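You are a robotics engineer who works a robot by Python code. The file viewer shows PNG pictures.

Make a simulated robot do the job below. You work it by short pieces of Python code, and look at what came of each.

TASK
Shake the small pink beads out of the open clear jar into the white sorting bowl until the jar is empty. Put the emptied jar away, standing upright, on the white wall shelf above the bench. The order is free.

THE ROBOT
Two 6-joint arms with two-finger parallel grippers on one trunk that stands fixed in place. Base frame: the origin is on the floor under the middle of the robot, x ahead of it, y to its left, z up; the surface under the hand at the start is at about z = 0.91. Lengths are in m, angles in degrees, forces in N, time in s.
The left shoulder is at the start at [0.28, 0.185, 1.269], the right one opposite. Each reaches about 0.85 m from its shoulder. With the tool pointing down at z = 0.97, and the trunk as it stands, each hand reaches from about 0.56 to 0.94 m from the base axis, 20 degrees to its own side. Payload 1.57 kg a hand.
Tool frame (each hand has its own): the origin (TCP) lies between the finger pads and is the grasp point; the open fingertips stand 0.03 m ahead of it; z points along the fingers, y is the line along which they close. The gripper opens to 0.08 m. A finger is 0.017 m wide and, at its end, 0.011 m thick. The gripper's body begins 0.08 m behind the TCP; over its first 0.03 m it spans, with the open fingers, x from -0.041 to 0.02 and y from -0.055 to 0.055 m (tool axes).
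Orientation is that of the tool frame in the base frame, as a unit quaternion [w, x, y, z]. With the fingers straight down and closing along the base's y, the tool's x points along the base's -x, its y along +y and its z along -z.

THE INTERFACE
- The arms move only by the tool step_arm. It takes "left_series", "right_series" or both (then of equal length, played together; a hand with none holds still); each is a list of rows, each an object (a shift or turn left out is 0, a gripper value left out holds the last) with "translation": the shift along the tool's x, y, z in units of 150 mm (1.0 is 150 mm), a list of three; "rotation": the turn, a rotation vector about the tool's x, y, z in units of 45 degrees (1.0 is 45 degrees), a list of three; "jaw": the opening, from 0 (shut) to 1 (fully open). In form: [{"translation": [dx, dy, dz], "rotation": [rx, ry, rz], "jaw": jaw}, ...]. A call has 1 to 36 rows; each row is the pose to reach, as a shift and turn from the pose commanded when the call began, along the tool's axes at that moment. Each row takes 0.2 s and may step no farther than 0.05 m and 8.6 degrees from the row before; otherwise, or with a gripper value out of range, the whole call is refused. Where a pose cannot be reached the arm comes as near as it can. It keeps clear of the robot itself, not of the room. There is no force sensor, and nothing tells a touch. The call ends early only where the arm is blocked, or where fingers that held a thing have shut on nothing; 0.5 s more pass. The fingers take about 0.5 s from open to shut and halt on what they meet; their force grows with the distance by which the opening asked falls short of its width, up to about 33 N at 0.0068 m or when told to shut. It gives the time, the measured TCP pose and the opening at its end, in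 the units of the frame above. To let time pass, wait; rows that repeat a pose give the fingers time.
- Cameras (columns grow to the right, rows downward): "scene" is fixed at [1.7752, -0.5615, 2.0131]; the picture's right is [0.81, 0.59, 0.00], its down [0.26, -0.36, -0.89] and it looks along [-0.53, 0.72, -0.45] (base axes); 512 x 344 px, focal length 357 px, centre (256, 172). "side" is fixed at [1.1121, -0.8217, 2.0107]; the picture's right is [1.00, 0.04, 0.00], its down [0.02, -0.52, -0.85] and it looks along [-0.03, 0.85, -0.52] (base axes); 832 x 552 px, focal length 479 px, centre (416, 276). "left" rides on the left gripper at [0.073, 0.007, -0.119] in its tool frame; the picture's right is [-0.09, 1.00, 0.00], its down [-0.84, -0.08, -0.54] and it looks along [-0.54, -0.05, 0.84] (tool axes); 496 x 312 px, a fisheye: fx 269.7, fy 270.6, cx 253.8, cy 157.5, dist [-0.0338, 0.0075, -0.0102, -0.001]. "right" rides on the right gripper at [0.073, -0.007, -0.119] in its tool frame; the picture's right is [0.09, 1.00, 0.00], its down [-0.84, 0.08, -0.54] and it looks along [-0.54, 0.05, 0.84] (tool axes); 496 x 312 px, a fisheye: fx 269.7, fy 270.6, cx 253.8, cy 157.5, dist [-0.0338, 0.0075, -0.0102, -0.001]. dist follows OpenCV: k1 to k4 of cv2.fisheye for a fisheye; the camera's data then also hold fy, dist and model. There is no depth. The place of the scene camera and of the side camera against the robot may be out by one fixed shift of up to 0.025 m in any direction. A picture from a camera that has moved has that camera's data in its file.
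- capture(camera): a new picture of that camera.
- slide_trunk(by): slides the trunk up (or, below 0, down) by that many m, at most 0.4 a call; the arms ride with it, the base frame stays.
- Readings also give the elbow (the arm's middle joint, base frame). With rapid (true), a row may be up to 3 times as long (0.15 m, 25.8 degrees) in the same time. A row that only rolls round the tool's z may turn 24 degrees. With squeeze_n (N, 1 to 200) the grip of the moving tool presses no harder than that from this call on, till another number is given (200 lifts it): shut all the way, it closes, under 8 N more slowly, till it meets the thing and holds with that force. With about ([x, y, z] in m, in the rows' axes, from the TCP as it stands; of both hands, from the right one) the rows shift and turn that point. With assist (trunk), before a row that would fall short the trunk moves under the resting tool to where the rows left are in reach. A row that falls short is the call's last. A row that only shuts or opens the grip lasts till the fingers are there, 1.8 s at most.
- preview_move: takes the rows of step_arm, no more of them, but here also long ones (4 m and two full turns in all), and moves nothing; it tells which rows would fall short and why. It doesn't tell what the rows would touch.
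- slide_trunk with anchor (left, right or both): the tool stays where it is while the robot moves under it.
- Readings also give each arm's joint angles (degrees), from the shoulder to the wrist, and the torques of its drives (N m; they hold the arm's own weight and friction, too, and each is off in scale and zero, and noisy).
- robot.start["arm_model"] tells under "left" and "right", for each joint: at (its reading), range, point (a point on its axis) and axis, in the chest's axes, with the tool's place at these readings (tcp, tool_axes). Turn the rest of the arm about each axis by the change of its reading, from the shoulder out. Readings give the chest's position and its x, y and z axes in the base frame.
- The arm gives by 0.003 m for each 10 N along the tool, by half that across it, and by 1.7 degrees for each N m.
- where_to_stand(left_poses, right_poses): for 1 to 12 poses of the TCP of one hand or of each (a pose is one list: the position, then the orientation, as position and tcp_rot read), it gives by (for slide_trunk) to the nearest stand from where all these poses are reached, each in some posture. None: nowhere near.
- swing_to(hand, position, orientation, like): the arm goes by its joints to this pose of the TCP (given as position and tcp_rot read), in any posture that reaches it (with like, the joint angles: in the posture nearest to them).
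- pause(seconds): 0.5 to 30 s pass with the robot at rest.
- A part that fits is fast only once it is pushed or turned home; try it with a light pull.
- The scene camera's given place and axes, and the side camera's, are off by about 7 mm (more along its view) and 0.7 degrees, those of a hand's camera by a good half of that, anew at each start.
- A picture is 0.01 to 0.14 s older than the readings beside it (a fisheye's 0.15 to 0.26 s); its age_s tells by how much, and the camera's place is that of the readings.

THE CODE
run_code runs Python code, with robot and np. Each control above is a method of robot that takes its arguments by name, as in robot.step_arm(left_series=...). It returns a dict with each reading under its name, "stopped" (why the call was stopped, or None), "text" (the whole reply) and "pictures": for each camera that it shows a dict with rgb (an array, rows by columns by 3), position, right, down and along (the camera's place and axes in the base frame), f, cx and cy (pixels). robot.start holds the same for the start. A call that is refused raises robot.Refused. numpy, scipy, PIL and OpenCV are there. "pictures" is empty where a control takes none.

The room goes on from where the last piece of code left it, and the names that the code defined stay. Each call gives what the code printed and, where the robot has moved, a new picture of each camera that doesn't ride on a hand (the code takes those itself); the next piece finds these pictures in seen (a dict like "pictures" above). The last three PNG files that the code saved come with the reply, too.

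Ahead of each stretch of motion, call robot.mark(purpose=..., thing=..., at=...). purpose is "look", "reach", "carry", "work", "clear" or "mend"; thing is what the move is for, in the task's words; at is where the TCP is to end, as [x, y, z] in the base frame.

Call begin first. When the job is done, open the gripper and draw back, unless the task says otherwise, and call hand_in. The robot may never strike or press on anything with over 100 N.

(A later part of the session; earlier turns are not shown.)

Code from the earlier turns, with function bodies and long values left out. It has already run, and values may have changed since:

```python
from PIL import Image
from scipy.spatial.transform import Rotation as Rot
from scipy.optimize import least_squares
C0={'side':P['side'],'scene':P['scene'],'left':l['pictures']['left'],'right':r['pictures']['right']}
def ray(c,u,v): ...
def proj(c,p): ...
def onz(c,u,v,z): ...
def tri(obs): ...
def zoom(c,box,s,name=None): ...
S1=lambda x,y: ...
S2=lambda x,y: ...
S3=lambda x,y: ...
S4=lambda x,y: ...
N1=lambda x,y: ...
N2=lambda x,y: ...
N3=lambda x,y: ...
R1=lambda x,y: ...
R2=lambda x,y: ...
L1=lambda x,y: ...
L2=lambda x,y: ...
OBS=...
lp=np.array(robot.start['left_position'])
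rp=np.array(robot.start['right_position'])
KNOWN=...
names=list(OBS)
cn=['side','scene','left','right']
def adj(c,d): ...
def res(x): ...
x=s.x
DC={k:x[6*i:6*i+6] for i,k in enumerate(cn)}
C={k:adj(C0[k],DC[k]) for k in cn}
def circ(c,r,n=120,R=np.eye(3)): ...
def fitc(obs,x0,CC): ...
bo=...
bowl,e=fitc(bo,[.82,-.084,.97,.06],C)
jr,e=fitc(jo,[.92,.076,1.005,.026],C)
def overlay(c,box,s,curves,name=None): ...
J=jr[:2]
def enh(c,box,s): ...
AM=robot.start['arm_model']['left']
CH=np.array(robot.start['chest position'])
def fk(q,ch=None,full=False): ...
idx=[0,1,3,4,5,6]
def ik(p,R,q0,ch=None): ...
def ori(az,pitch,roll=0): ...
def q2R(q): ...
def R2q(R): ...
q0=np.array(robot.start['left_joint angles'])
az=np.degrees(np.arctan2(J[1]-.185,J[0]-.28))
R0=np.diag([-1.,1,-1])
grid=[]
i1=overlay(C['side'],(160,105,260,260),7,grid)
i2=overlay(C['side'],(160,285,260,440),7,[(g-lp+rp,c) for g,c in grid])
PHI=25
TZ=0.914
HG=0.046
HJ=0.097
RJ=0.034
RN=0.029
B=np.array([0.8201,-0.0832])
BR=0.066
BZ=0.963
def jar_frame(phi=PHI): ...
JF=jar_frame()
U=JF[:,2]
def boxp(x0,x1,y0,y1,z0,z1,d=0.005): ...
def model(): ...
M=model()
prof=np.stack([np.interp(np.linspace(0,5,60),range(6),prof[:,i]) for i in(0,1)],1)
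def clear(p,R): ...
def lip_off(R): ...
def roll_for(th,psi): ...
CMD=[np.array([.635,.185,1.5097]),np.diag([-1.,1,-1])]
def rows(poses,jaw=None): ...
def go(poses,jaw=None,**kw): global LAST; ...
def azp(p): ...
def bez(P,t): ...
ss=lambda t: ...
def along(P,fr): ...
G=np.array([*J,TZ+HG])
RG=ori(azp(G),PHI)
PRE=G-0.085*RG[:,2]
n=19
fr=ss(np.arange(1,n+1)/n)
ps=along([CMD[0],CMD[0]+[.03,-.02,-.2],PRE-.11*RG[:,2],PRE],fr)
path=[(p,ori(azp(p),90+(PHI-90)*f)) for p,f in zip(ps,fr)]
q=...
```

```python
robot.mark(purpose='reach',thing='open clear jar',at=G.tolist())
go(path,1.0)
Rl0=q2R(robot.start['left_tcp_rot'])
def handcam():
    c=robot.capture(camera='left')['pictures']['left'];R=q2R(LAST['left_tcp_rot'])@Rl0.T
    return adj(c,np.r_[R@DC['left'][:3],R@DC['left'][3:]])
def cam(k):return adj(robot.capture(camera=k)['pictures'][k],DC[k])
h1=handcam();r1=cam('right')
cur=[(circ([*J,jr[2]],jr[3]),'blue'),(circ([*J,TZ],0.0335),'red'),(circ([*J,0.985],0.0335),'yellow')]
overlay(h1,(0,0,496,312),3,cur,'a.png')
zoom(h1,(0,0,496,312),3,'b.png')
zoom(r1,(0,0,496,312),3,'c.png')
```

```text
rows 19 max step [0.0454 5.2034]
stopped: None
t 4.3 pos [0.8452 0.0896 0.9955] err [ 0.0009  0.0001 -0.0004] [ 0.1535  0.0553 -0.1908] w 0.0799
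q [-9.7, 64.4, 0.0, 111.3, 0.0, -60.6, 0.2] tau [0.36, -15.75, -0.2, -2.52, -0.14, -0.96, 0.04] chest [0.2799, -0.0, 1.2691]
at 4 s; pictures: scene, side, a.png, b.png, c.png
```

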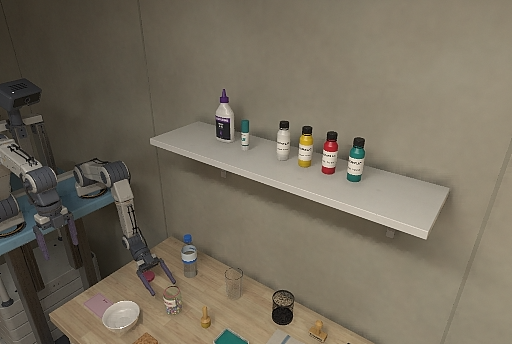

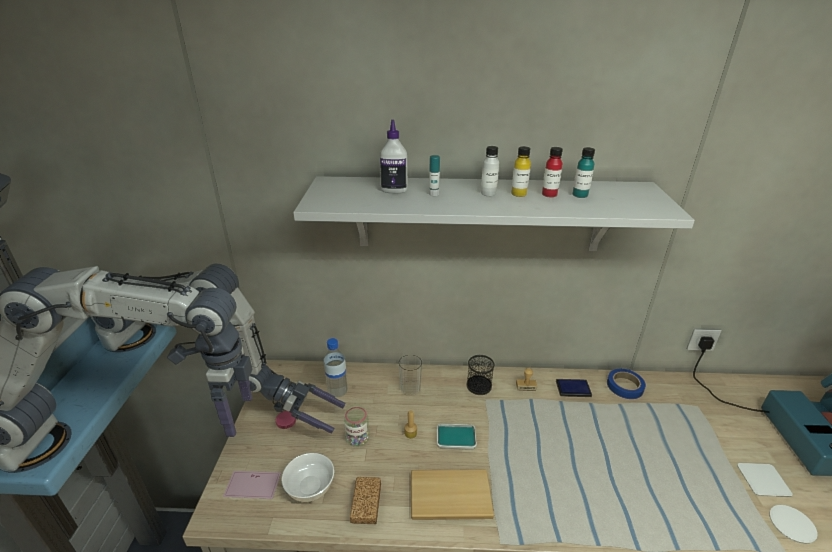

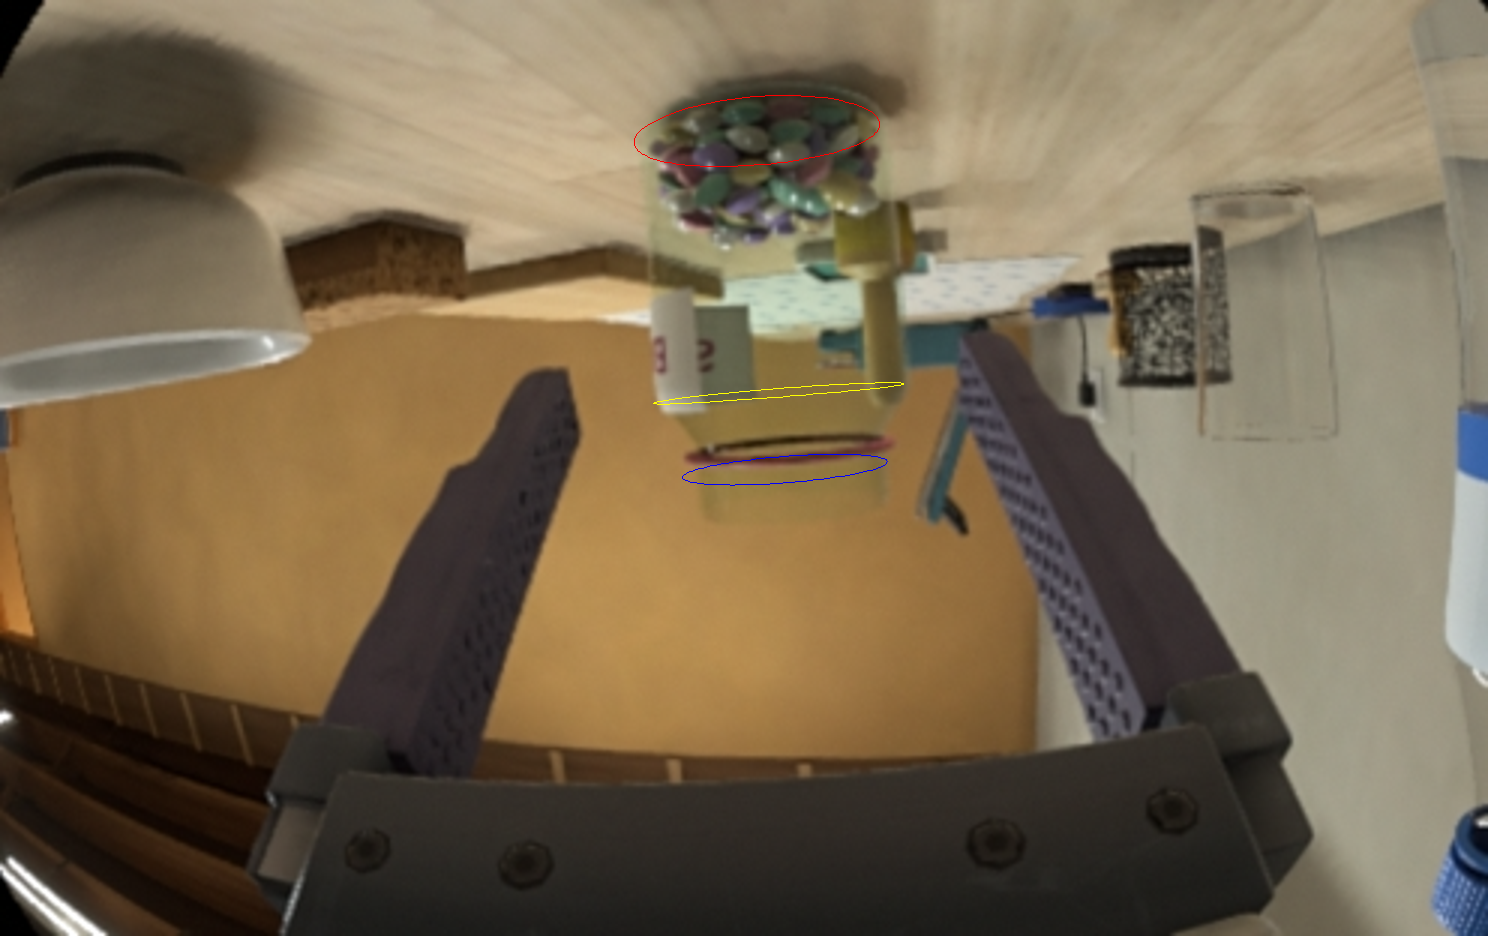

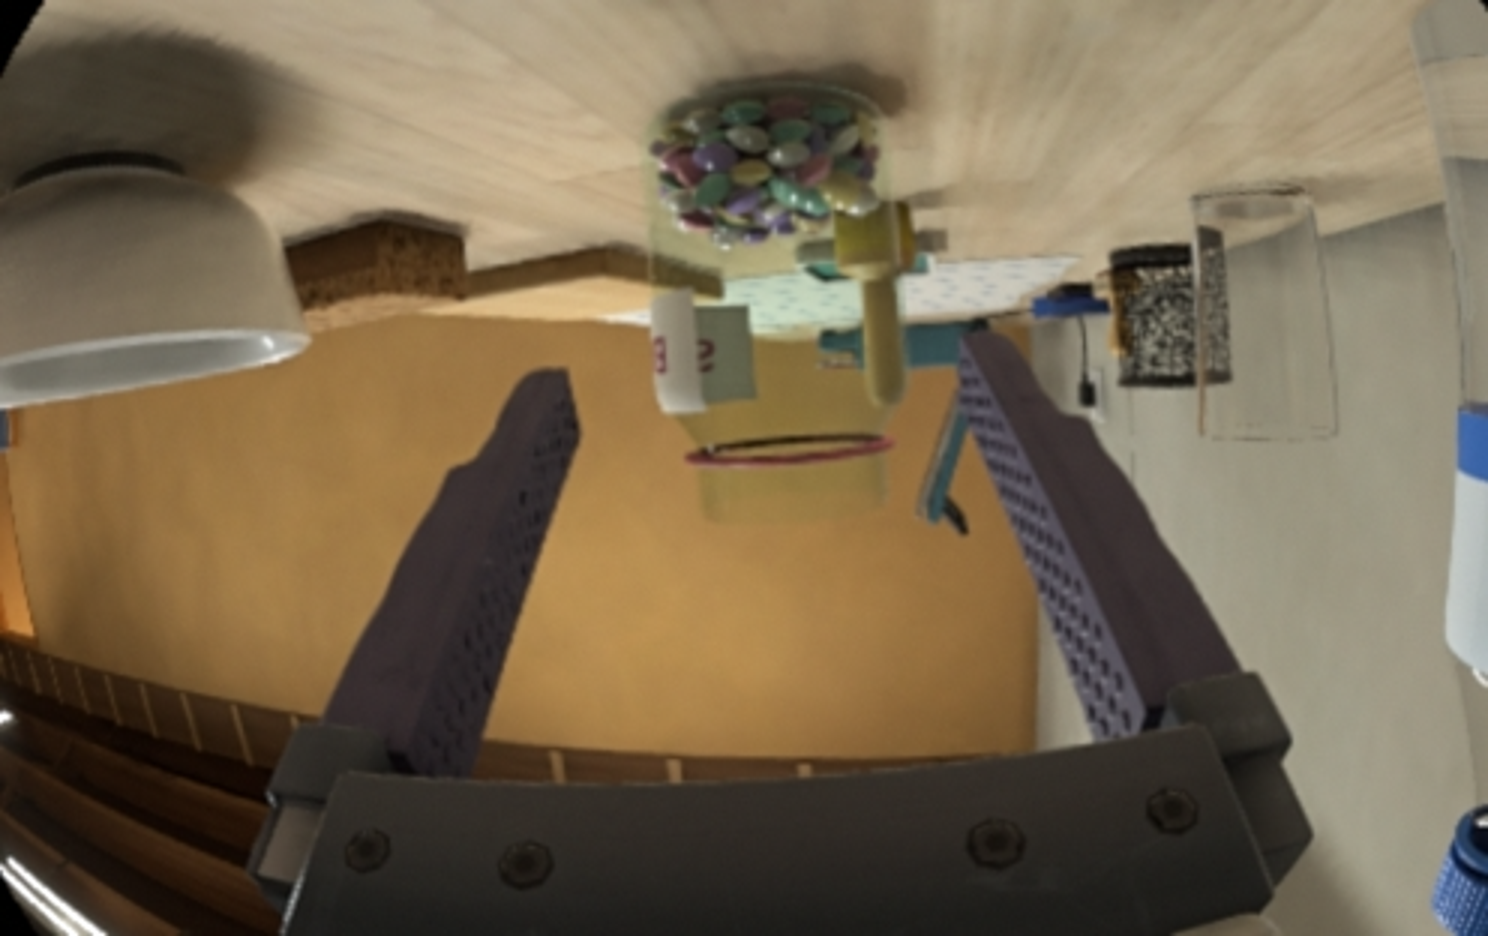

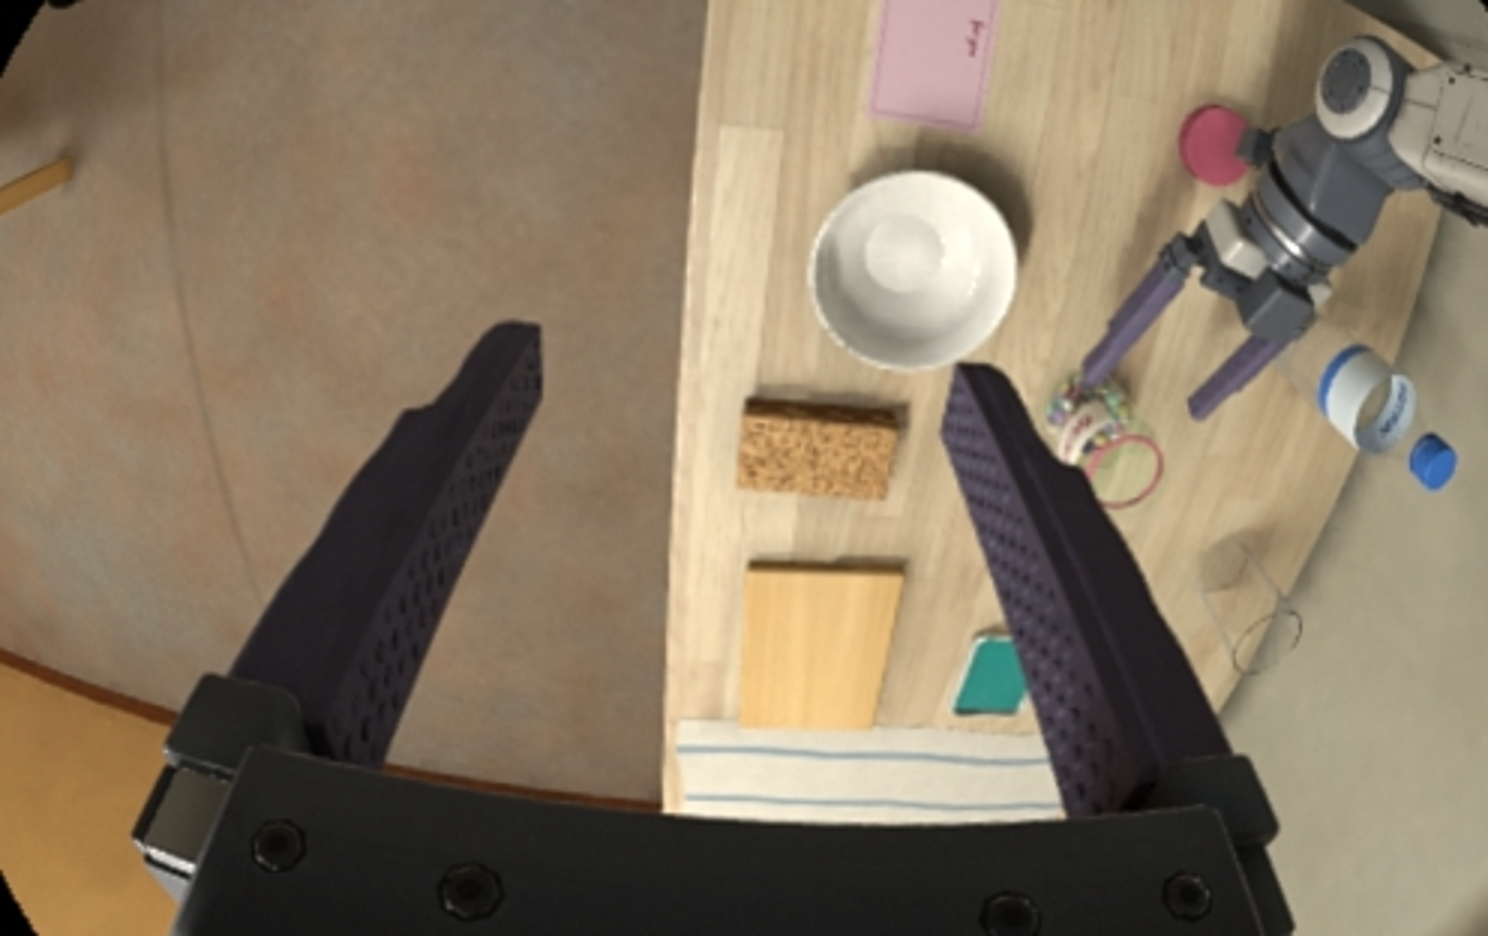

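```python
s1=cam('side');n1=cam('scene')
zoom(h1,(160,10,360,190),7,'a.png')
Image.fromarray(np.hstack([np.array(zoom(s1,(300,385,380,455),9)),np.array(zoom(r1,(340,90,420,160),9))])).save('b.png')
zoom(h1,(0,30,130,150),8,'c.png')
```

```text
at 4 s; pictures: a.png, b.png, c.png
```

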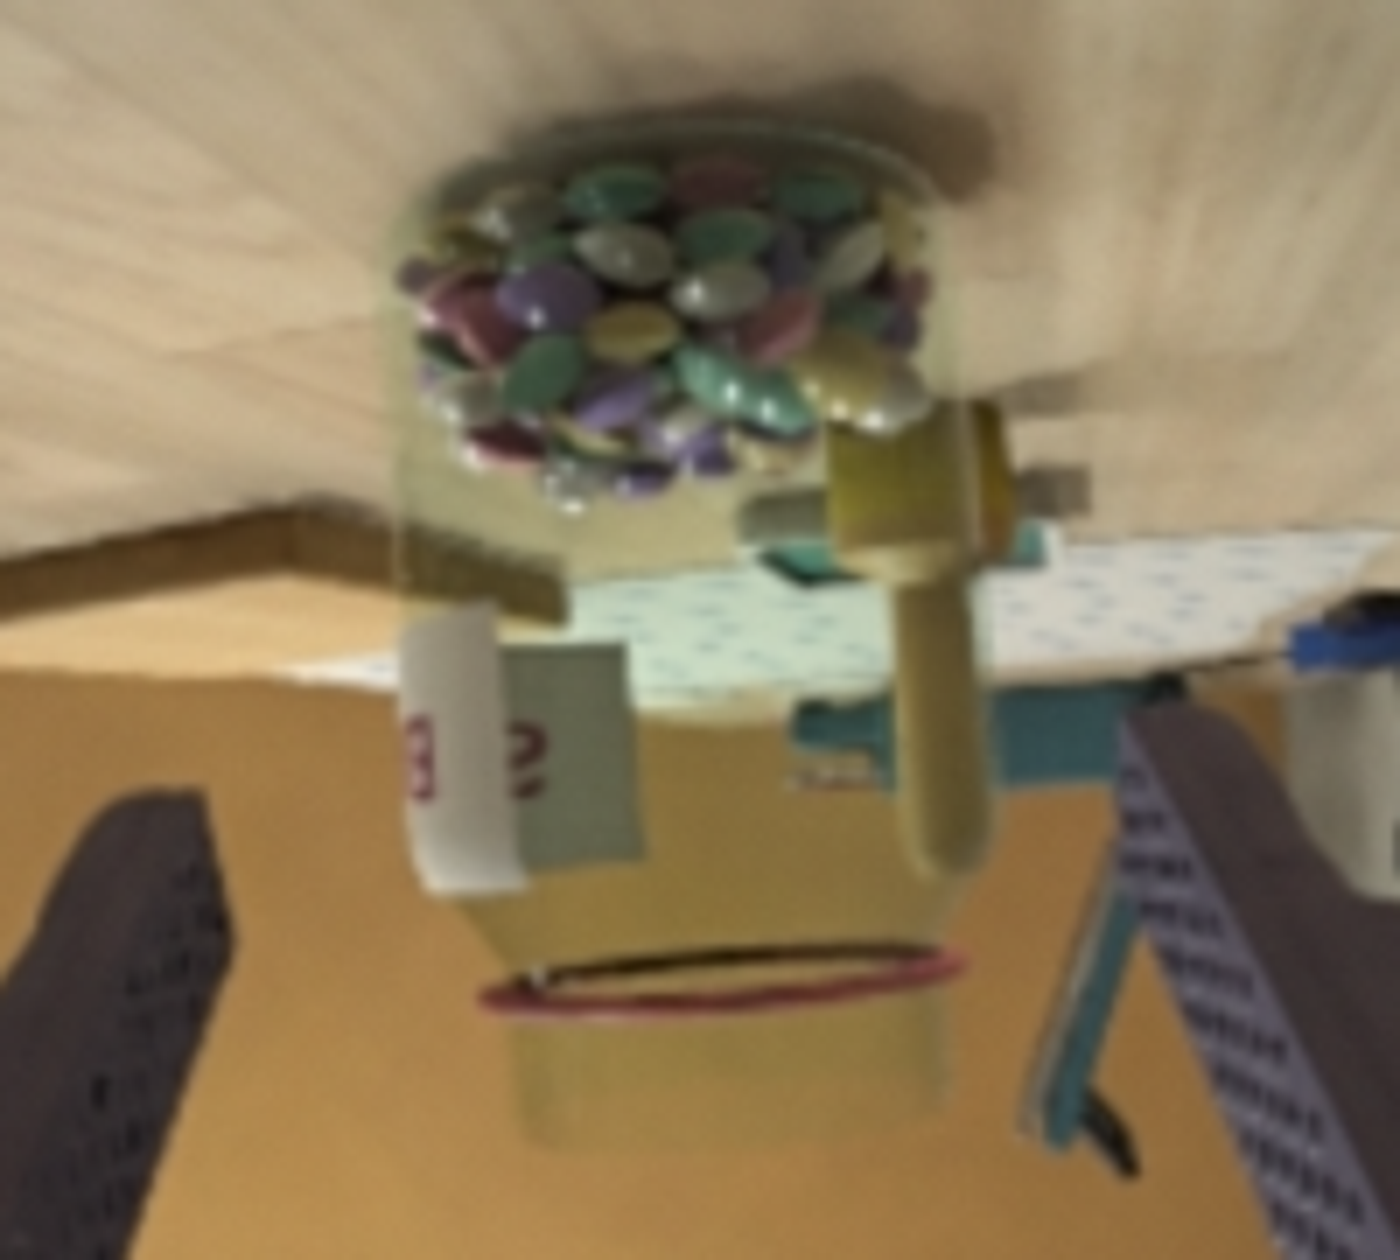

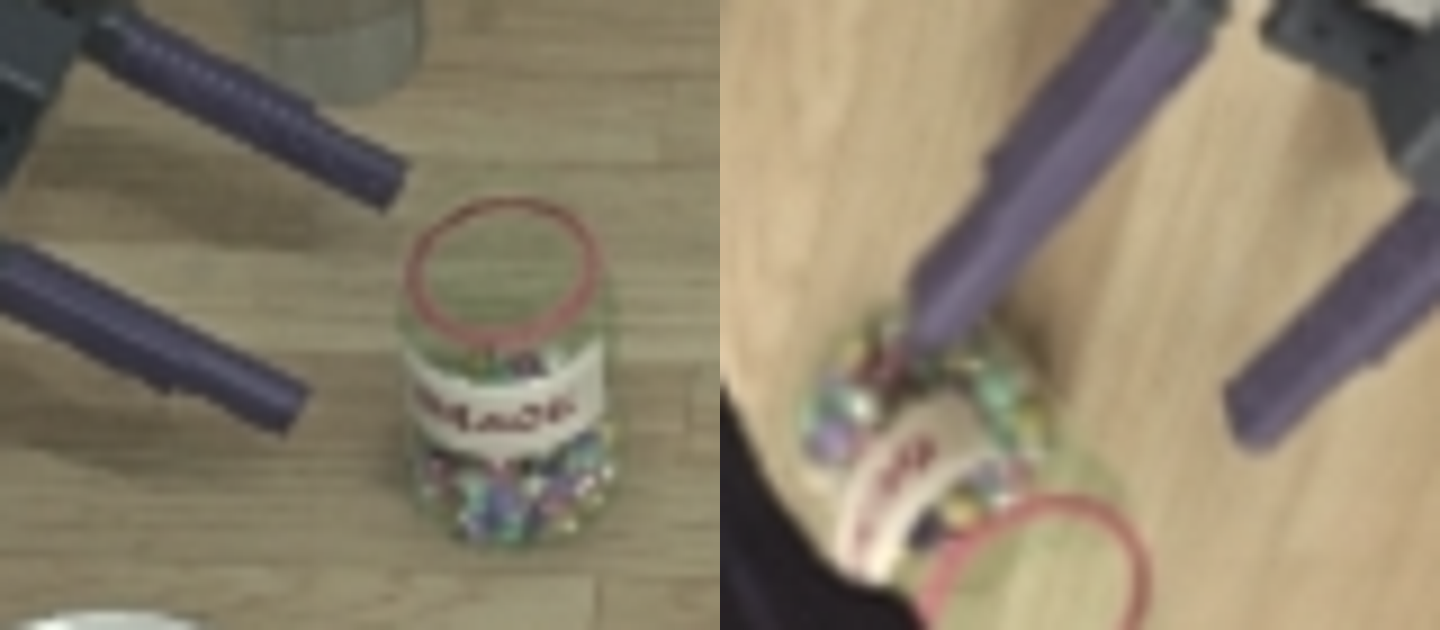

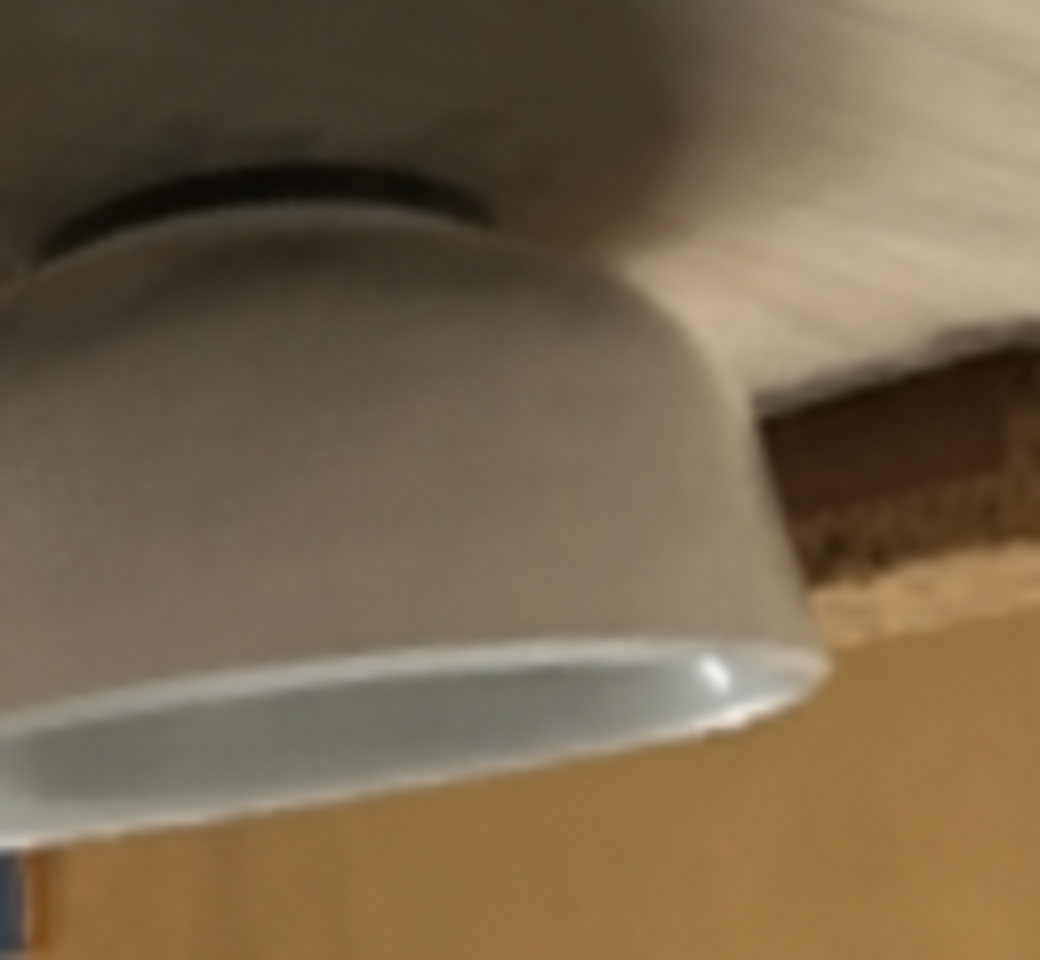

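```python
h1raw=robot.capture(camera='left')['pictures']['left']
p1=np.array(LAST['left_position']);R1m=q2R(LAST['left_tcp_rot']);Rd=R1m@Rl0.T
H1=lambda x,y:('h1',160+x/7,10+y/7)
H3=lambda x,y:('h1',x/3,y/3)
H8=lambda x,y:('h1',x/8,30+y/8)
OB2={k:list(v) for k,v in OBS.items()}
OB2['jar_rim'].append(H1(722,981));OB2['stamp'].append(H1(950,872));OB2['glass'].append(H3(1268,437));OB2['penrim'].append(H3(1175,382));OB2['board1'].append(H1(298,566));OB2['board3'].append(H1(568,622))
KN2=KNOWN+[(p1+R1m@[0,.043,.03],('side',300+398/9,385+188/9)),(p1+R1m@[0,-.043,.03],('side',300+300/9,385+414/9)),
 (p1+R1m@[0,.043,.03],('right',340+(1238-720)/9,90+425/9)),(p1+R1m@[0,-.043,.03],('right',340+(918-720)/9,90+328/9))]
FT=[(p1+R1m@[.0065,-.04,.03],H1(203,790)),(p1+R1m@[.0065,.04,.03],H1(1130,706))]
def cams(x):
    cs={k:adj(C0[k],x[6*i:6*i+6]) for i,k in enumerate(cn)}
    cs['h1']=adj(h1raw,np.r_[Rd@x[12:15],Rd@x[15:18]]);return cs
def res(x):
    cs=cams(x)
    pts=x[25:].reshape(-1,3);out=[]
    for n,p in zip(names,pts):
        for a,u,v in OB2[n]: out+=list((proj(cs[a],p)[0]-[u,v])/(0.7 if a=='h1' else .4))
        if n.startswith('T_'): out.append((p[2]-x[24])/0.001)
    for p,(a,u,v) in KN2: out+=list((proj(cs[a],p)[0]-[u,v])/0.8)
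    for p,(a,u,v) in FT: out+=list((proj(cs[a],p)[0]-[u,v])/[1,3])
    zs=[pts[names.index(k)][2] for k in('sh1','sh2','sh3','sh4')]
    out+=list((zs-np.mean(zs))/0.001)
    for i,k in enumerate(cn):
        out+=list(x[6*i:6*i+3]/(0.014 if i<2 else 0.003))+list(x[6*i+3:6*i+6]/np.radians(0.5 if i<2 else 0.3))
    out.append((x[24]-0.91)/0.005)
    return np.array(out)
s=least_squares(res,x,loss='soft_l1');x2=s.x
sd=np.sqrt(np.diag(np.linalg.inv(s.jac.T@s.jac)))
DC={k:x2[6*i:6*i+6] for i,k in enumerate(cn)};C=cams(x2)
for k in cn:print(k,DC[k][:3],np.degrees(DC[k][3:]))
print('table',x2[24],sd[24],np.sqrt(np.mean(s.fun**2)))
PT=dict(zip(names,x2[25:].reshape(-1,3)))
for i,n in enumerate(names):
    if n in('jar_rim','bowlbot','stamp','glass','penrim','board1','sh1','sh2','sh3','sh4','glue'):print(n,PT[n],sd[25+3*i:28+3*i],[np.round(proj(C[a],PT[n])[0]-[u,v],1).tolist() for a,u,v in OB2[n]])
for p,(a,u,v) in KN2+FT: print(a,proj(C[a],p)[0]-[u,v])
bowl,e=fitc(bo+[H8(828,665),H8(560,645),H8(200,685),H8(400,785),H8(100,830)],bowl,C);print(bowl,e)
J=PT['jar_rim'][:2];TZ=x2[24]
cur=[(circ([*J,PT['jar_rim'][2]],.0285),'blue'),(circ([*J,TZ],0.030),'red'),(circ([*J,TZ+.006],0.0335),'red'),(circ([*J,0.985],0.0335),'yellow'),(circ([*J,1.016],0.025),'cyan'),(circ(bowl[:3],bowl[3]),'red'),(circ([*bowl[:2],TZ],.033),'red')]
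overlay(C['h1'],(0,0,360,200),4,cur,'a.png')
```

```text
side [ 0.0087 -0.0135  0.0052] [-0.1829 -0.1558  0.0323]
scene [-0.0101  0.0084  0.0003] [ 0.3011 -0.1752 -0.2305]
left [ 0.0006 -0.0006  0.0014] [0.1382 0.2303 0.0151]
right [ 0.004   0.0023 -0.0052] [-0.0965  0.2102  0.1605]
table 0.9111874514808982 0.0015672110636754685 0.6178248489024777
jar_rim [0.9211 0.0791 1.0022] [0.0011 0.0011 0.0011] [[0.1, 0.1], [0.1, -0.1], [-0.1, 0.0], [0.2, -0.1], [-0.2, -0.0]]
glass [1.0607 0.2778 1.0215] [0.0013 0.0016 0.0014] [[0.1, -0.4], [-0.5, 0.2], [-0.0, -0.1], [-0.1, -0.2], [0.3, -0.5]]
bowlbot [ 0.8211 -0.0812  0.9165] [0.0011 0.0014 0.002 ] [[0.0, 0.1], [-0.2, -0.1], [0.2, 0.1]]
board1 [ 1.0791 -0.0334  0.9256] [0.0014 0.0014 0.0014] [[0.1, 0.3], [0.3, -0.1], [0.3, 0.1], [-0.6, 0.3]]
penrim [1.2784 0.2996 1.0047] [0.0019 0.0018 0.0016] [[-0.3, 0.0], [-0.0, 0.6], [0.1, 0.0], [0.1, -0.3]]
stamp [1.0705 0.0988 0.9999] [0.0014 0.0013 0.0013] [[0.1, 0.2], [0.1, -0.1], [-0.1, 0.1], [0.3, 0.4]]
sh1 [0.8017 0.162  1.5688] [0.0017 0.0033 0.0018] [[-0.0, 0.0], [0.0, 0.0]]
sh2 [0.8014 0.3984 1.5683] [0.002  0.004  0.0019] [[0.1, -0.0], [-0.1, -0.1]]
glue [1.0203 0.3031 1.7429] [0.0018 0.0045 0.002 ] [[-0.0, -0.1], [-0.0, 0.1]]
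sh3 [1.698  0.1599 1.5683] [0.0026 0.0038 0.002 ] [[0.1, -0.0], [-0.1, -0.1]]
sh4 [1.6992 0.3943 1.5692] [0.0025 0.0044 0.002 ] [[-0.2, 0.1], [0.1, 0.2]]
side [-0.2647 -0.1101]
side [-0.5215  0.1907]
side [ 0.1478 -0.8744]
side [-0.7834  0.4423]
scene [-0.1267 -0.0661]
scene [-0.7863 -0.138 ]
side [0.2858 0.5004]
side [ 0.5824 -1.2643]
right [-0.9439 -0.0798]
right [ 1.9319 -0.5538]
h1 [2.7272 1.1737]
h1 [-1.2462  2.3004]
[ 0.8213 -0.0808  0.9604  0.0656] [0.1 0.3 0.3 0.4 0.2 0.7 0.1 0.2 0.3 0.  0.1 1.2 0.3 0.4 1.1 0.1 0.2 0.2
 0.1 0.4 0.4 0.3 0.7 0.5]
at 4 s; pictures: a.png
```

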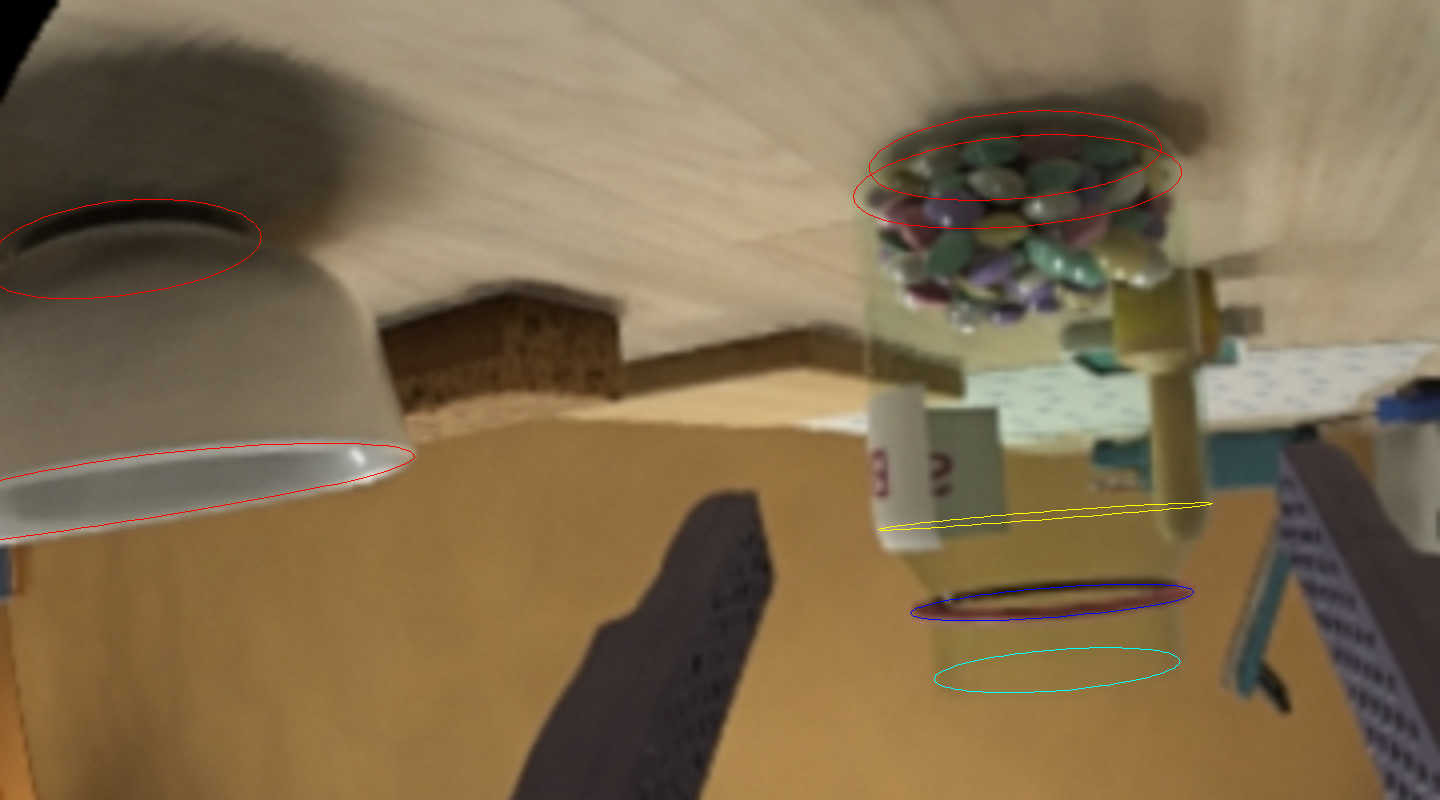

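```python
B=bowl[:2].copy();BZ=.961;HJ=.105;RJ=.033;RN=.025
G=np.array([J[0]-.0005,J[1],TZ+HG]);RG=ori(azp(G),PHI)
n=6;fr=ss(np.arange(1,n+1)/n)
ps=along([CMD[0],G-.065*RG[:,2],G-.04*RG[:,2],G],fr)
path=[(p,RG) for p in ps]+[(G,RG)]*2
robot.mark(purpose='reach',thing='open clear jar',at=G.tolist())
go(path,[1]*7+[0],squeeze_n=25)
h2=handcam();s2=cam('side');r2=cam('right')
zoom(h2,(0,0,496,312),3,'a.png')
Image.fromarray(np.hstack([np.array(zoom(s2,(300,385,380,455),9)),np.array(zoom(r2,(330,100,410,170),9))])).save('b.png')
```

```text
rows 8 max step [0.0208 0.2241]
stopped: None
t 6.8 pos [0.9229 0.0782 0.9558] err [ 0.0023 -0.0009 -0.0014] [ 0.207   0.155  -0.1361] w 0.0663
q [-9.3, 75.0, 0.0, 87.9, -0.4, -47.8, 0.4] tau [-0.03, -17.48, -0.1, -3.35, -0.22, -0.77, -0.01] chest [0.2799, -0.0, 1.2692]
at 7 s; pictures: scene, side, a.png, b.png
```

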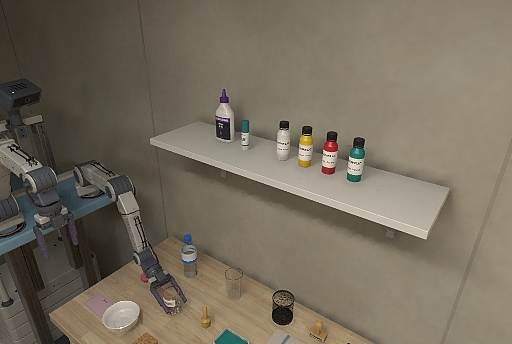

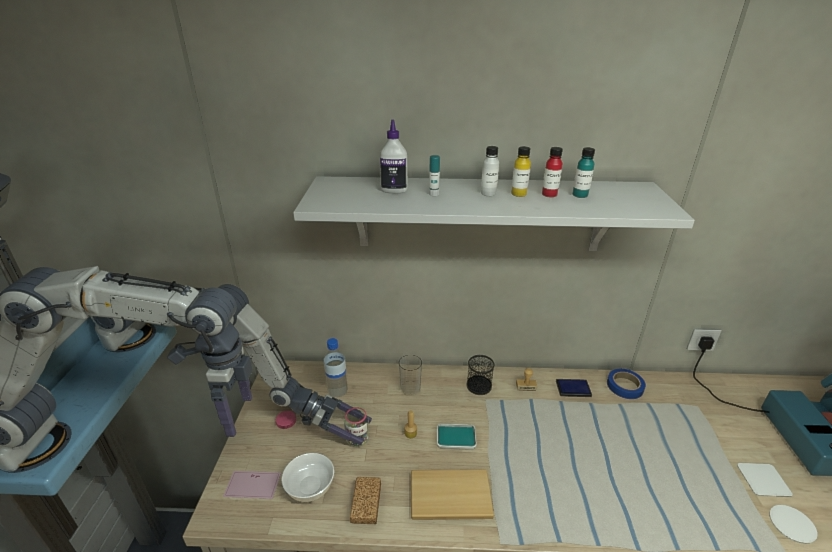

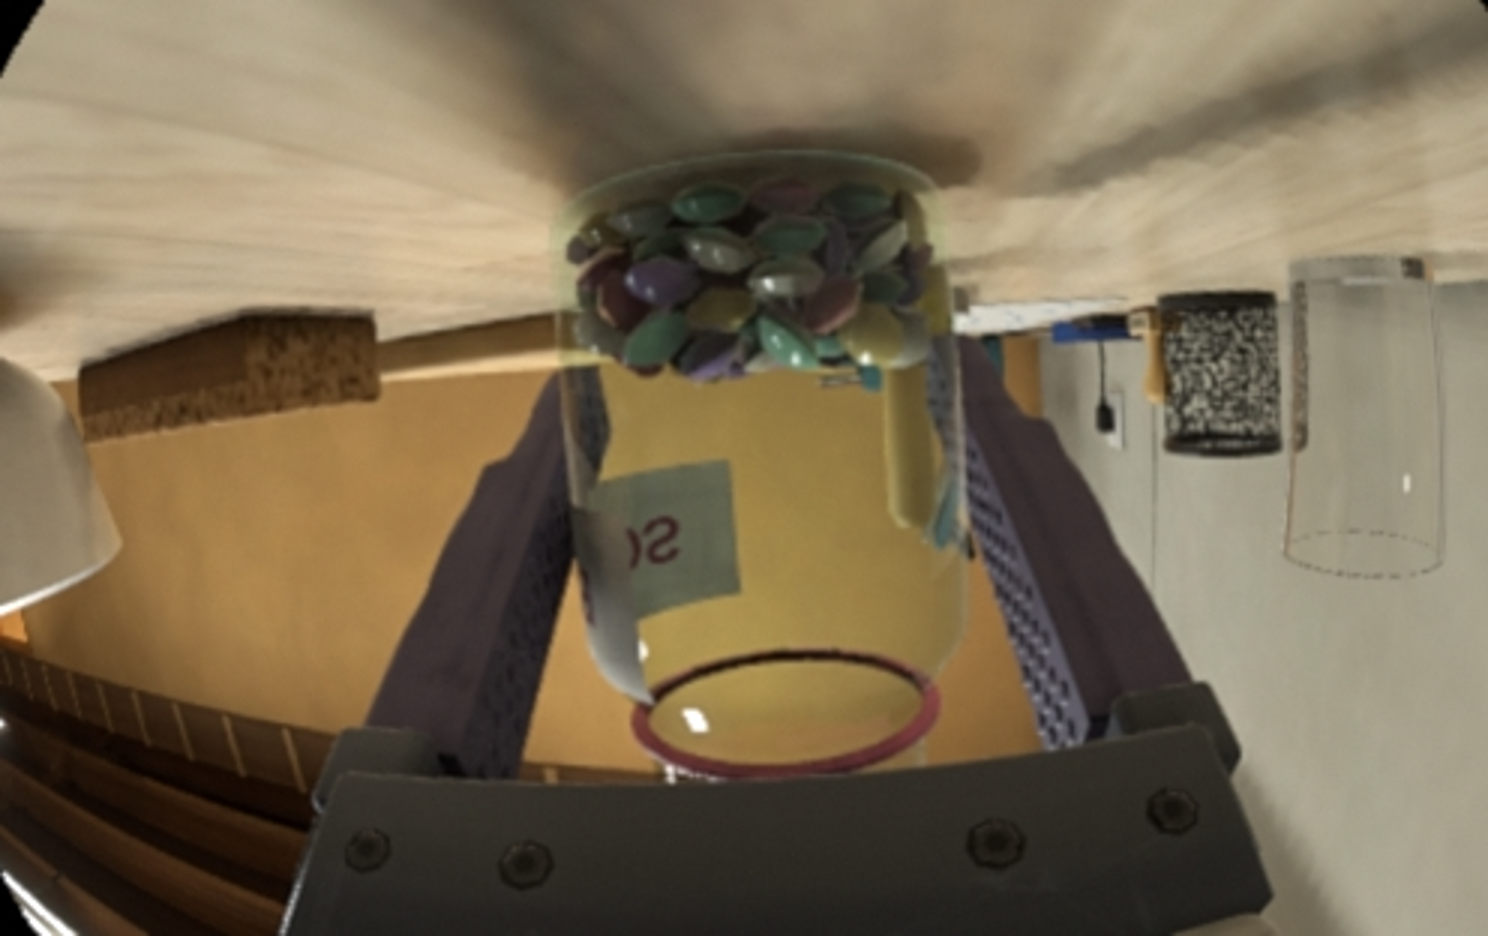

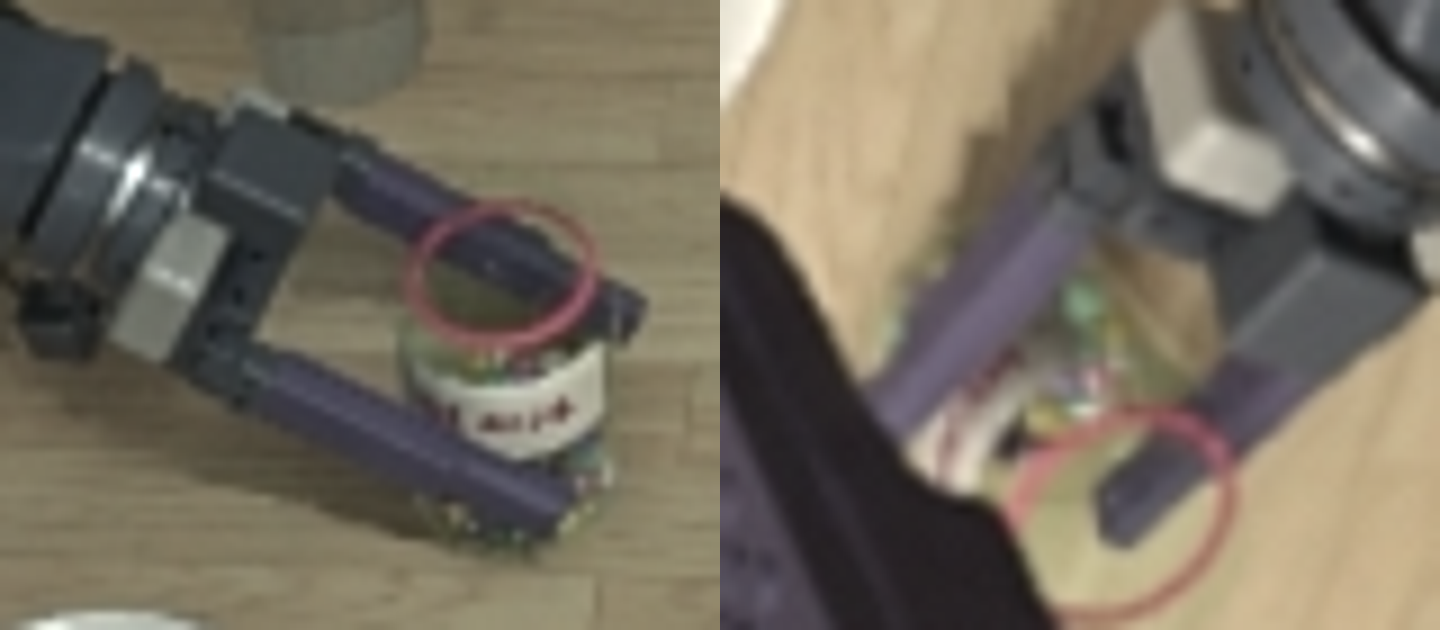

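```python
pg=np.array(LAST['left_position']);Rg=q2R(LAST['left_tcp_rot'])
JB=Rg.T@(np.array([*J,TZ])-pg);U=Rg.T@[0,0,1.];print(JB,U)
yy=np.array([0,1.,0]);yy-=U*(U@yy);yy/=np.linalg.norm(yy);JF=np.stack([np.cross(yy,U),yy,U],1)
def model():
    jar=np.vstack([circ(JB+h*U,np.interp(h,[0,.076,.089,HJ],[.0335,.0335,.025,.025]),60,JF) for h in np.linspace(0,HJ,30)]+[circ(JB+.091*U,.029,60,JF)])
    fing=np.vstack([boxp(-.009,.009,s*RJ,s*(RJ+.0125),0,.03) for s in(1,-1)]+[boxp(-.011,.011,s*RJ,s*(RJ+.018),-.08,0) for s in(1,-1)])
    body=np.vstack([boxp(-.041,.02,-.055,.055,-.112,-.078,.008)]+[circ([0,0,z],.04,30) for z in np.arange(-.27,-.11,.01)])
    cam=boxp(.055,.093,-.008,.022,-.152,-.118,.008)
    return dict(jar=jar,fing=fing,body=body,cam=cam)
M=model()
prof=np.array([[0,.917],[.026,.917],[.04,.921],[.05,.93],[.056,.941],[.0625,.961],[.0665,.961]])
prof=np.stack([np.interp(np.linspace(0,6,61),range(7),prof[:,i]) for i in(0,1)],1)
def lip_off(R):
    u=R@U;d=np.array([0,0,-1.])+u*u[2];d/=np.linalg.norm(d);return R@JB+u*HJ+d*(RN-.002)
def pourpose(psi,ro,off,lz):
    a=-23
    for _ in range(4):
        R=ori(a,psi,ro);u=R@U;h=u[:2]/np.linalg.norm(u[:2]);p=np.array([*(B-off*h),lz])-lip_off(R);a=azp(p)
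    return p,R
tilt=lambda R:np.degrees(np.arccos((R@U)[2]))
for psi,ro in[(38,70),(40,85),(42,100),(42,115),(42,125),(42,135),(40,148),(34,160),(25,167),(18,169),(12,169),(6,169),(0,169),(-6,169)]:
    for lz in np.arange(1.04,.94,-.001):
        p,R=pourpose(psi,ro,.019,lz);c=clear(p,R)
        if min(c.values())<.008:break
    q,e=ik(p,R,[-24,70,0,100,0,-50,-ro])
    print(psi,ro,round(tilt(R)),round(lz,3),min(c,key=c.get),p.round(3),q.round(0))
```

```text
[0.0412 0.0008 0.0173] [-0.9052 -0.0037 -0.4251]
38 70 60 1.033 fing [ 0.861 -0.009  1.021] [-18.  57.   0. 101.  -0. -30. -70.]
40 85 71 1.021 fing [ 0.871 -0.014  1.021] [-19.  58.   0.  98.  -0. -25. -85.]
42 100 81 0.994 fing [ 0.88  -0.023  1.005] [ -19.   61.    0.   92.   -0.  -21. -100.]
42 115 90 0.979 jar [ 0.887 -0.036  1.   ] [ -20.   62.    0.   89.   -0.  -19. -115.]
42 125 96 0.974 jar [ 0.89  -0.046  1.001] [ -21.   63.    0.   87.   -0.  -18. -125.]
42 135 101 0.971 jar [ 0.892 -0.057  1.003] [ -22.   63.    0.   85.   -0.  -17. -135.]
40 148 108 0.965 jar [ 0.89  -0.072  1.004] [ -23.   64.    0.   85.   -0.  -19. -148.]
34 160 118 0.958 jar [ 0.884 -0.085  1.005] [ -24.   65.    0.   88.   -0.  -29. -160.]
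25 167 128 0.95 jar [ 0.874 -0.09   1.004] [ -25.   68.    0.   92.   -0.  -45. -167.]
18 169 136 0.942 jar [ 0.867 -0.09   1.   ] [ -25.   71.    0.   93.   -0.  -57. -169.]
12 169 141 0.94 body [ 0.861 -0.087  1.   ] [ -25.   74.    0.   94.    0.  -66. -169.]
6 169 147 0.946 body [ 0.855 -0.085  1.008] [ -25.   76.    0.   94.    0.  -74. -169.]
0 169 153 0.953 body [ 0.849 -0.083  1.016] [ -25.   78.    0.   94.    0.  -82. -169.]
-6 169 158 0.96 body [ 0.843 -0.08   1.024] [ -25.   81.    0.   92.    0.  -89. -169.]
at 7 s; pictures: none, as the robot has not moved
```

```python
from scipy.interpolate import PchipInterpolator
KEY=np.array([(36,56,.034,1.058),(38,70,.028,1.043),(40,85,.024,1.026),(42,100,.021,1.004),(42,115,.02,.985),(42,125,.019,.978),(41.5,136,.019,.9735),(39.5,148,.019,.968),(34,160,.019,.962),(25,166,.019,.958),(12,168,.019,.956),(0,168.5,.019,.957),(-6,169,.019,.962)])
KT=np.array([tilt(pourpose(*k)[1]) for k in KEY]);print(KT)
KI=PchipInterpolator(KT,KEY)
PP=lambda th:pourpose(*KI(th))
CMD[0]=CMD[0]+[.001,0,-.0005]
pe,Re=PP(KT[0])
n=13;t=np.arange(1,n+1)/n;fr=ss(t)
ps=along([CMD[0],CMD[0]+[0,0,.06],pe+[.025,.035,.008],pe],fr)
path=[]
for p,tt in zip(ps,t):
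    f=ss((tt-.12)/.88);path.append((p,ori(azp(p),PHI+(KEY[0,0]-PHI)*f,KEY[0,1]*f)))
q=np.array(LAST['left_joint angles'])
for p,R in path+[PP(a) for a in np.arange(55,158,4)]:
    q,e=ik(p,R,q);print(round(tilt(R)),p.round(3),q.round(0),{k:round(float(v),3) for k,v in clear(p,R).items()})
print(robot.preview_move(left_series=rows(path))['text'])
```

```text
[ 48.9388  59.8066  70.6798  80.5074  90.134   95.949  102.0004 108.8714
 117.9374 128.1084 141.1146 152.5881 158.2468]
0 [0.922 0.079 0.959] [ -9.  75.   0.  88.  -0. -48.   0.] {'jar': 0.003, 'fing': 0.027, 'body': 0.054, 'cam': 0.014}
0 [0.921 0.079 0.966] [ -9.  74.   0.  89.  -0. -47.  -0.] {'jar': 0.01, 'fing': 0.034, 'body': 0.056, 'cam': 0.02}
2 [0.92  0.078 0.976] [-10.  72.   0.  91.  -0. -47.  -2.] {'jar': 0.019, 'fing': 0.042, 'body': 0.06, 'cam': 0.031}
6 [0.917 0.075 0.988] [-10.  69.   0.  93.  -0. -45.  -7.] {'jar': 0.029, 'fing': 0.051, 'body': 0.064, 'cam': 0.046}
11 [0.912 0.07  1.002] [-10.  66.   0.  95.  -0. -44. -12.] {'jar': 0.04, 'fing': 0.06, 'body': 0.07, 'cam': 0.062}
17 [0.905 0.063 1.014] [-11.  63.   0.  97.  -0. -42. -19.] {'jar': 0.05, 'fing': 0.06, 'body': 0.076, 'cam': 0.08}
24 [0.896 0.053 1.024] [-12.  61.   0. 100.  -0. -40. -26.] {'jar': 0.059, 'fing': 0.055, 'body': 0.081, 'cam': 0.096}
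30 [0.886 0.042 1.031] [-13.  59.   0. 102.  -0. -39. -33.] {'jar': 0.064, 'fing': 0.05, 'body': 0.085, 'cam': 0.111}
36 [0.876 0.032 1.034] [-14.  57.   0. 103.  -0. -37. -40.] {'jar': 0.058, 'fing': 0.042, 'body': 0.088, 'cam': 0.123}
41 [0.868 0.022 1.036] [-16.  56.   0. 104.  -0. -36. -46.] {'jar': 0.052, 'fing': 0.034, 'body': 0.09, 'cam': 0.133}
45 [0.861 0.014 1.036] [-16.  55.   0. 105.  -0. -35. -51.] {'jar': 0.046, 'fing': 0.028, 'body': 0.09, 'cam': 0.14}
48 [0.857 0.008 1.035] [-17.  55.   0. 105.  -0. -34. -55.] {'jar': 0.043, 'fing': 0.025, 'body': 0.09, 'cam': 0.144}
49 [0.856 0.006 1.035] [-17.  55.   0. 105.  -0. -34. -56.] {'jar': 0.041, 'fing': 0.023, 'body': 0.09, 'cam': 0.145}
55 [0.861 0.003 1.033] [-17.  55.   0. 103.  -0. -32. -64.] {'jar': 0.042, 'fing': 0.022, 'body': 0.088, 'cam': 0.154}
59 [0.864 0.    1.032] [-18.  56.   0. 102.  -0. -30. -69.] {'jar': 0.041, 'fing': 0.02, 'body': 0.086, 'cam': 0.158}
63 [ 0.867 -0.003  1.03 ] [-18.  56.   0. 101.  -0. -28. -74.] {'jar': 0.04, 'fing': 0.018, 'body': 0.084, 'cam': 0.158}
67 [ 0.87  -0.006  1.028] [-18.  56.   0.  99.  -0. -26. -80.] {'jar': 0.039, 'fing': 0.016, 'body': 0.081, 'cam': 0.159}
71 [ 0.873 -0.01   1.026] [-18.  57.   0.  97.  -0. -24. -85.] {'jar': 0.037, 'fing': 0.014, 'body': 0.076, 'cam': 0.158}
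75 [ 0.876 -0.014  1.022] [-18.  58.   0.  96.  -0. -22. -91.] {'jar': 0.032, 'fing': 0.012, 'body': 0.07, 'cam': 0.157}
79 [ 0.88  -0.019  1.017] [-19.  59.   0.  93.  -0. -20. -98.] {'jar': 0.026, 'fing': 0.012, 'body': 0.064, 'cam': 0.154}
83 [ 0.883 -0.025  1.012] [ -19.   60.    0.   92.   -0.  -20. -104.] {'jar': 0.021, 'fing': 0.013, 'body': 0.058, 'cam': 0.151}
87 [ 0.886 -0.03   1.008] [ -20.   61.    0.   90.   -0.  -19. -110.] {'jar': 0.016, 'fing': 0.014, 'body': 0.052, 'cam': 0.148}
91 [ 0.888 -0.037  1.006] [ -20.   62.    0.   89.   -0.  -19. -116.] {'jar': 0.013, 'fing': 0.014, 'body': 0.048, 'cam': 0.147}
95 [ 0.89  -0.044  1.005] [ -21.   62.    0.   88.   -0.  -18. -123.] {'jar': 0.011, 'fing': 0.015, 'body': 0.046, 'cam': 0.147}
99 [ 0.891 -0.052  1.006] [ -21.   63.    0.   86.   -0.  -17. -131.] {'jar': 0.011, 'fing': 0.018, 'body': 0.047, 'cam': 0.149}
103 [ 0.891 -0.06   1.007] [ -22.   63.    0.   86.   -0.  -17. -138.] {'jar': 0.011, 'fing': 0.02, 'body': 0.047, 'cam': 0.152}
107 [ 0.891 -0.069  1.007] [ -23.   63.    0.   86.   -0.  -19. -145.] {'jar': 0.01, 'fing': 0.021, 'body': 0.047, 'cam': 0.154}
111 [ 0.889 -0.076  1.008] [ -23.   64.    0.   86.   -0.  -22. -151.] {'jar': 0.01, 'fing': 0.023, 'body': 0.047, 'cam': 0.155}
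115 [ 0.886 -0.082  1.008] [ -24.   64.    0.   88.   -0.  -26. -157.] {'jar': 0.011, 'fing': 0.024, 'body': 0.046, 'cam': 0.155}
119 [ 0.883 -0.086  1.009] [ -24.   65.    0.   89.   -0.  -31. -161.] {'jar': 0.011, 'fing': 0.025, 'body': 0.043, 'cam': 0.155}
123 [ 0.879 -0.088  1.01 ] [ -24.   65.    0.   91.   -0.  -36. -164.] {'jar': 0.012, 'fing': 0.027, 'body': 0.041, 'cam': 0.153}
127 [ 0.875 -0.089  1.011] [ -25.   66.    0.   93.   -0.  -43. -166.] {'jar': 0.014, 'fing': 0.028, 'body': 0.037, 'cam': 0.149}
131 [ 0.871 -0.089  1.013] [ -25.   67.    0.   94.   -0.  -49. -167.] {'jar': 0.015, 'fing': 0.03, 'body': 0.033, 'cam': 0.145}
135 [ 0.868 -0.088  1.014] [ -25.   69.    0.   95.   -0.  -56. -167.] {'jar': 0.017, 'fing': 0.032, 'body': 0.029, 'cam': 0.139}
139 [ 0.864 -0.087  1.015] [ -25.   71.    0.   96.    0.  -62. -168.] {'jar': 0.019, 'fing': 0.034, 'body': 0.025, 'cam': 0.134}
143 [ 0.86  -0.086  1.017] [ -25.   72.    0.   96.    0.  -68. -168.] {'jar': 0.021, 'fing': 0.035, 'body': 0.021, 'cam': 0.128}
147 [ 0.855 -0.084  1.018] [ -25.   75.    0.   95.    0.  -74. -168.] {'jar': 0.023, 'fing': 0.036, 'body': 0.016, 'cam': 0.123}
151 [ 0.851 -0.083  1.02 ] [ -25.   77.    0.   95.    0.  -80. -168.] {'jar': 0.026, 'fing': 0.038, 'body': 0.012, 'cam': 0.118}
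155 [ 0.847 -0.081  1.022] [ -25.   79.    0.   94.    0.  -85. -169.] {'jar': 0.029, 'fing': 0.038, 'body': 0.009, 'cam': 0.113}
rows 13 max step [0.0165 8.0937]
every row is in reach
at 7 s; pictures: scene, side
```

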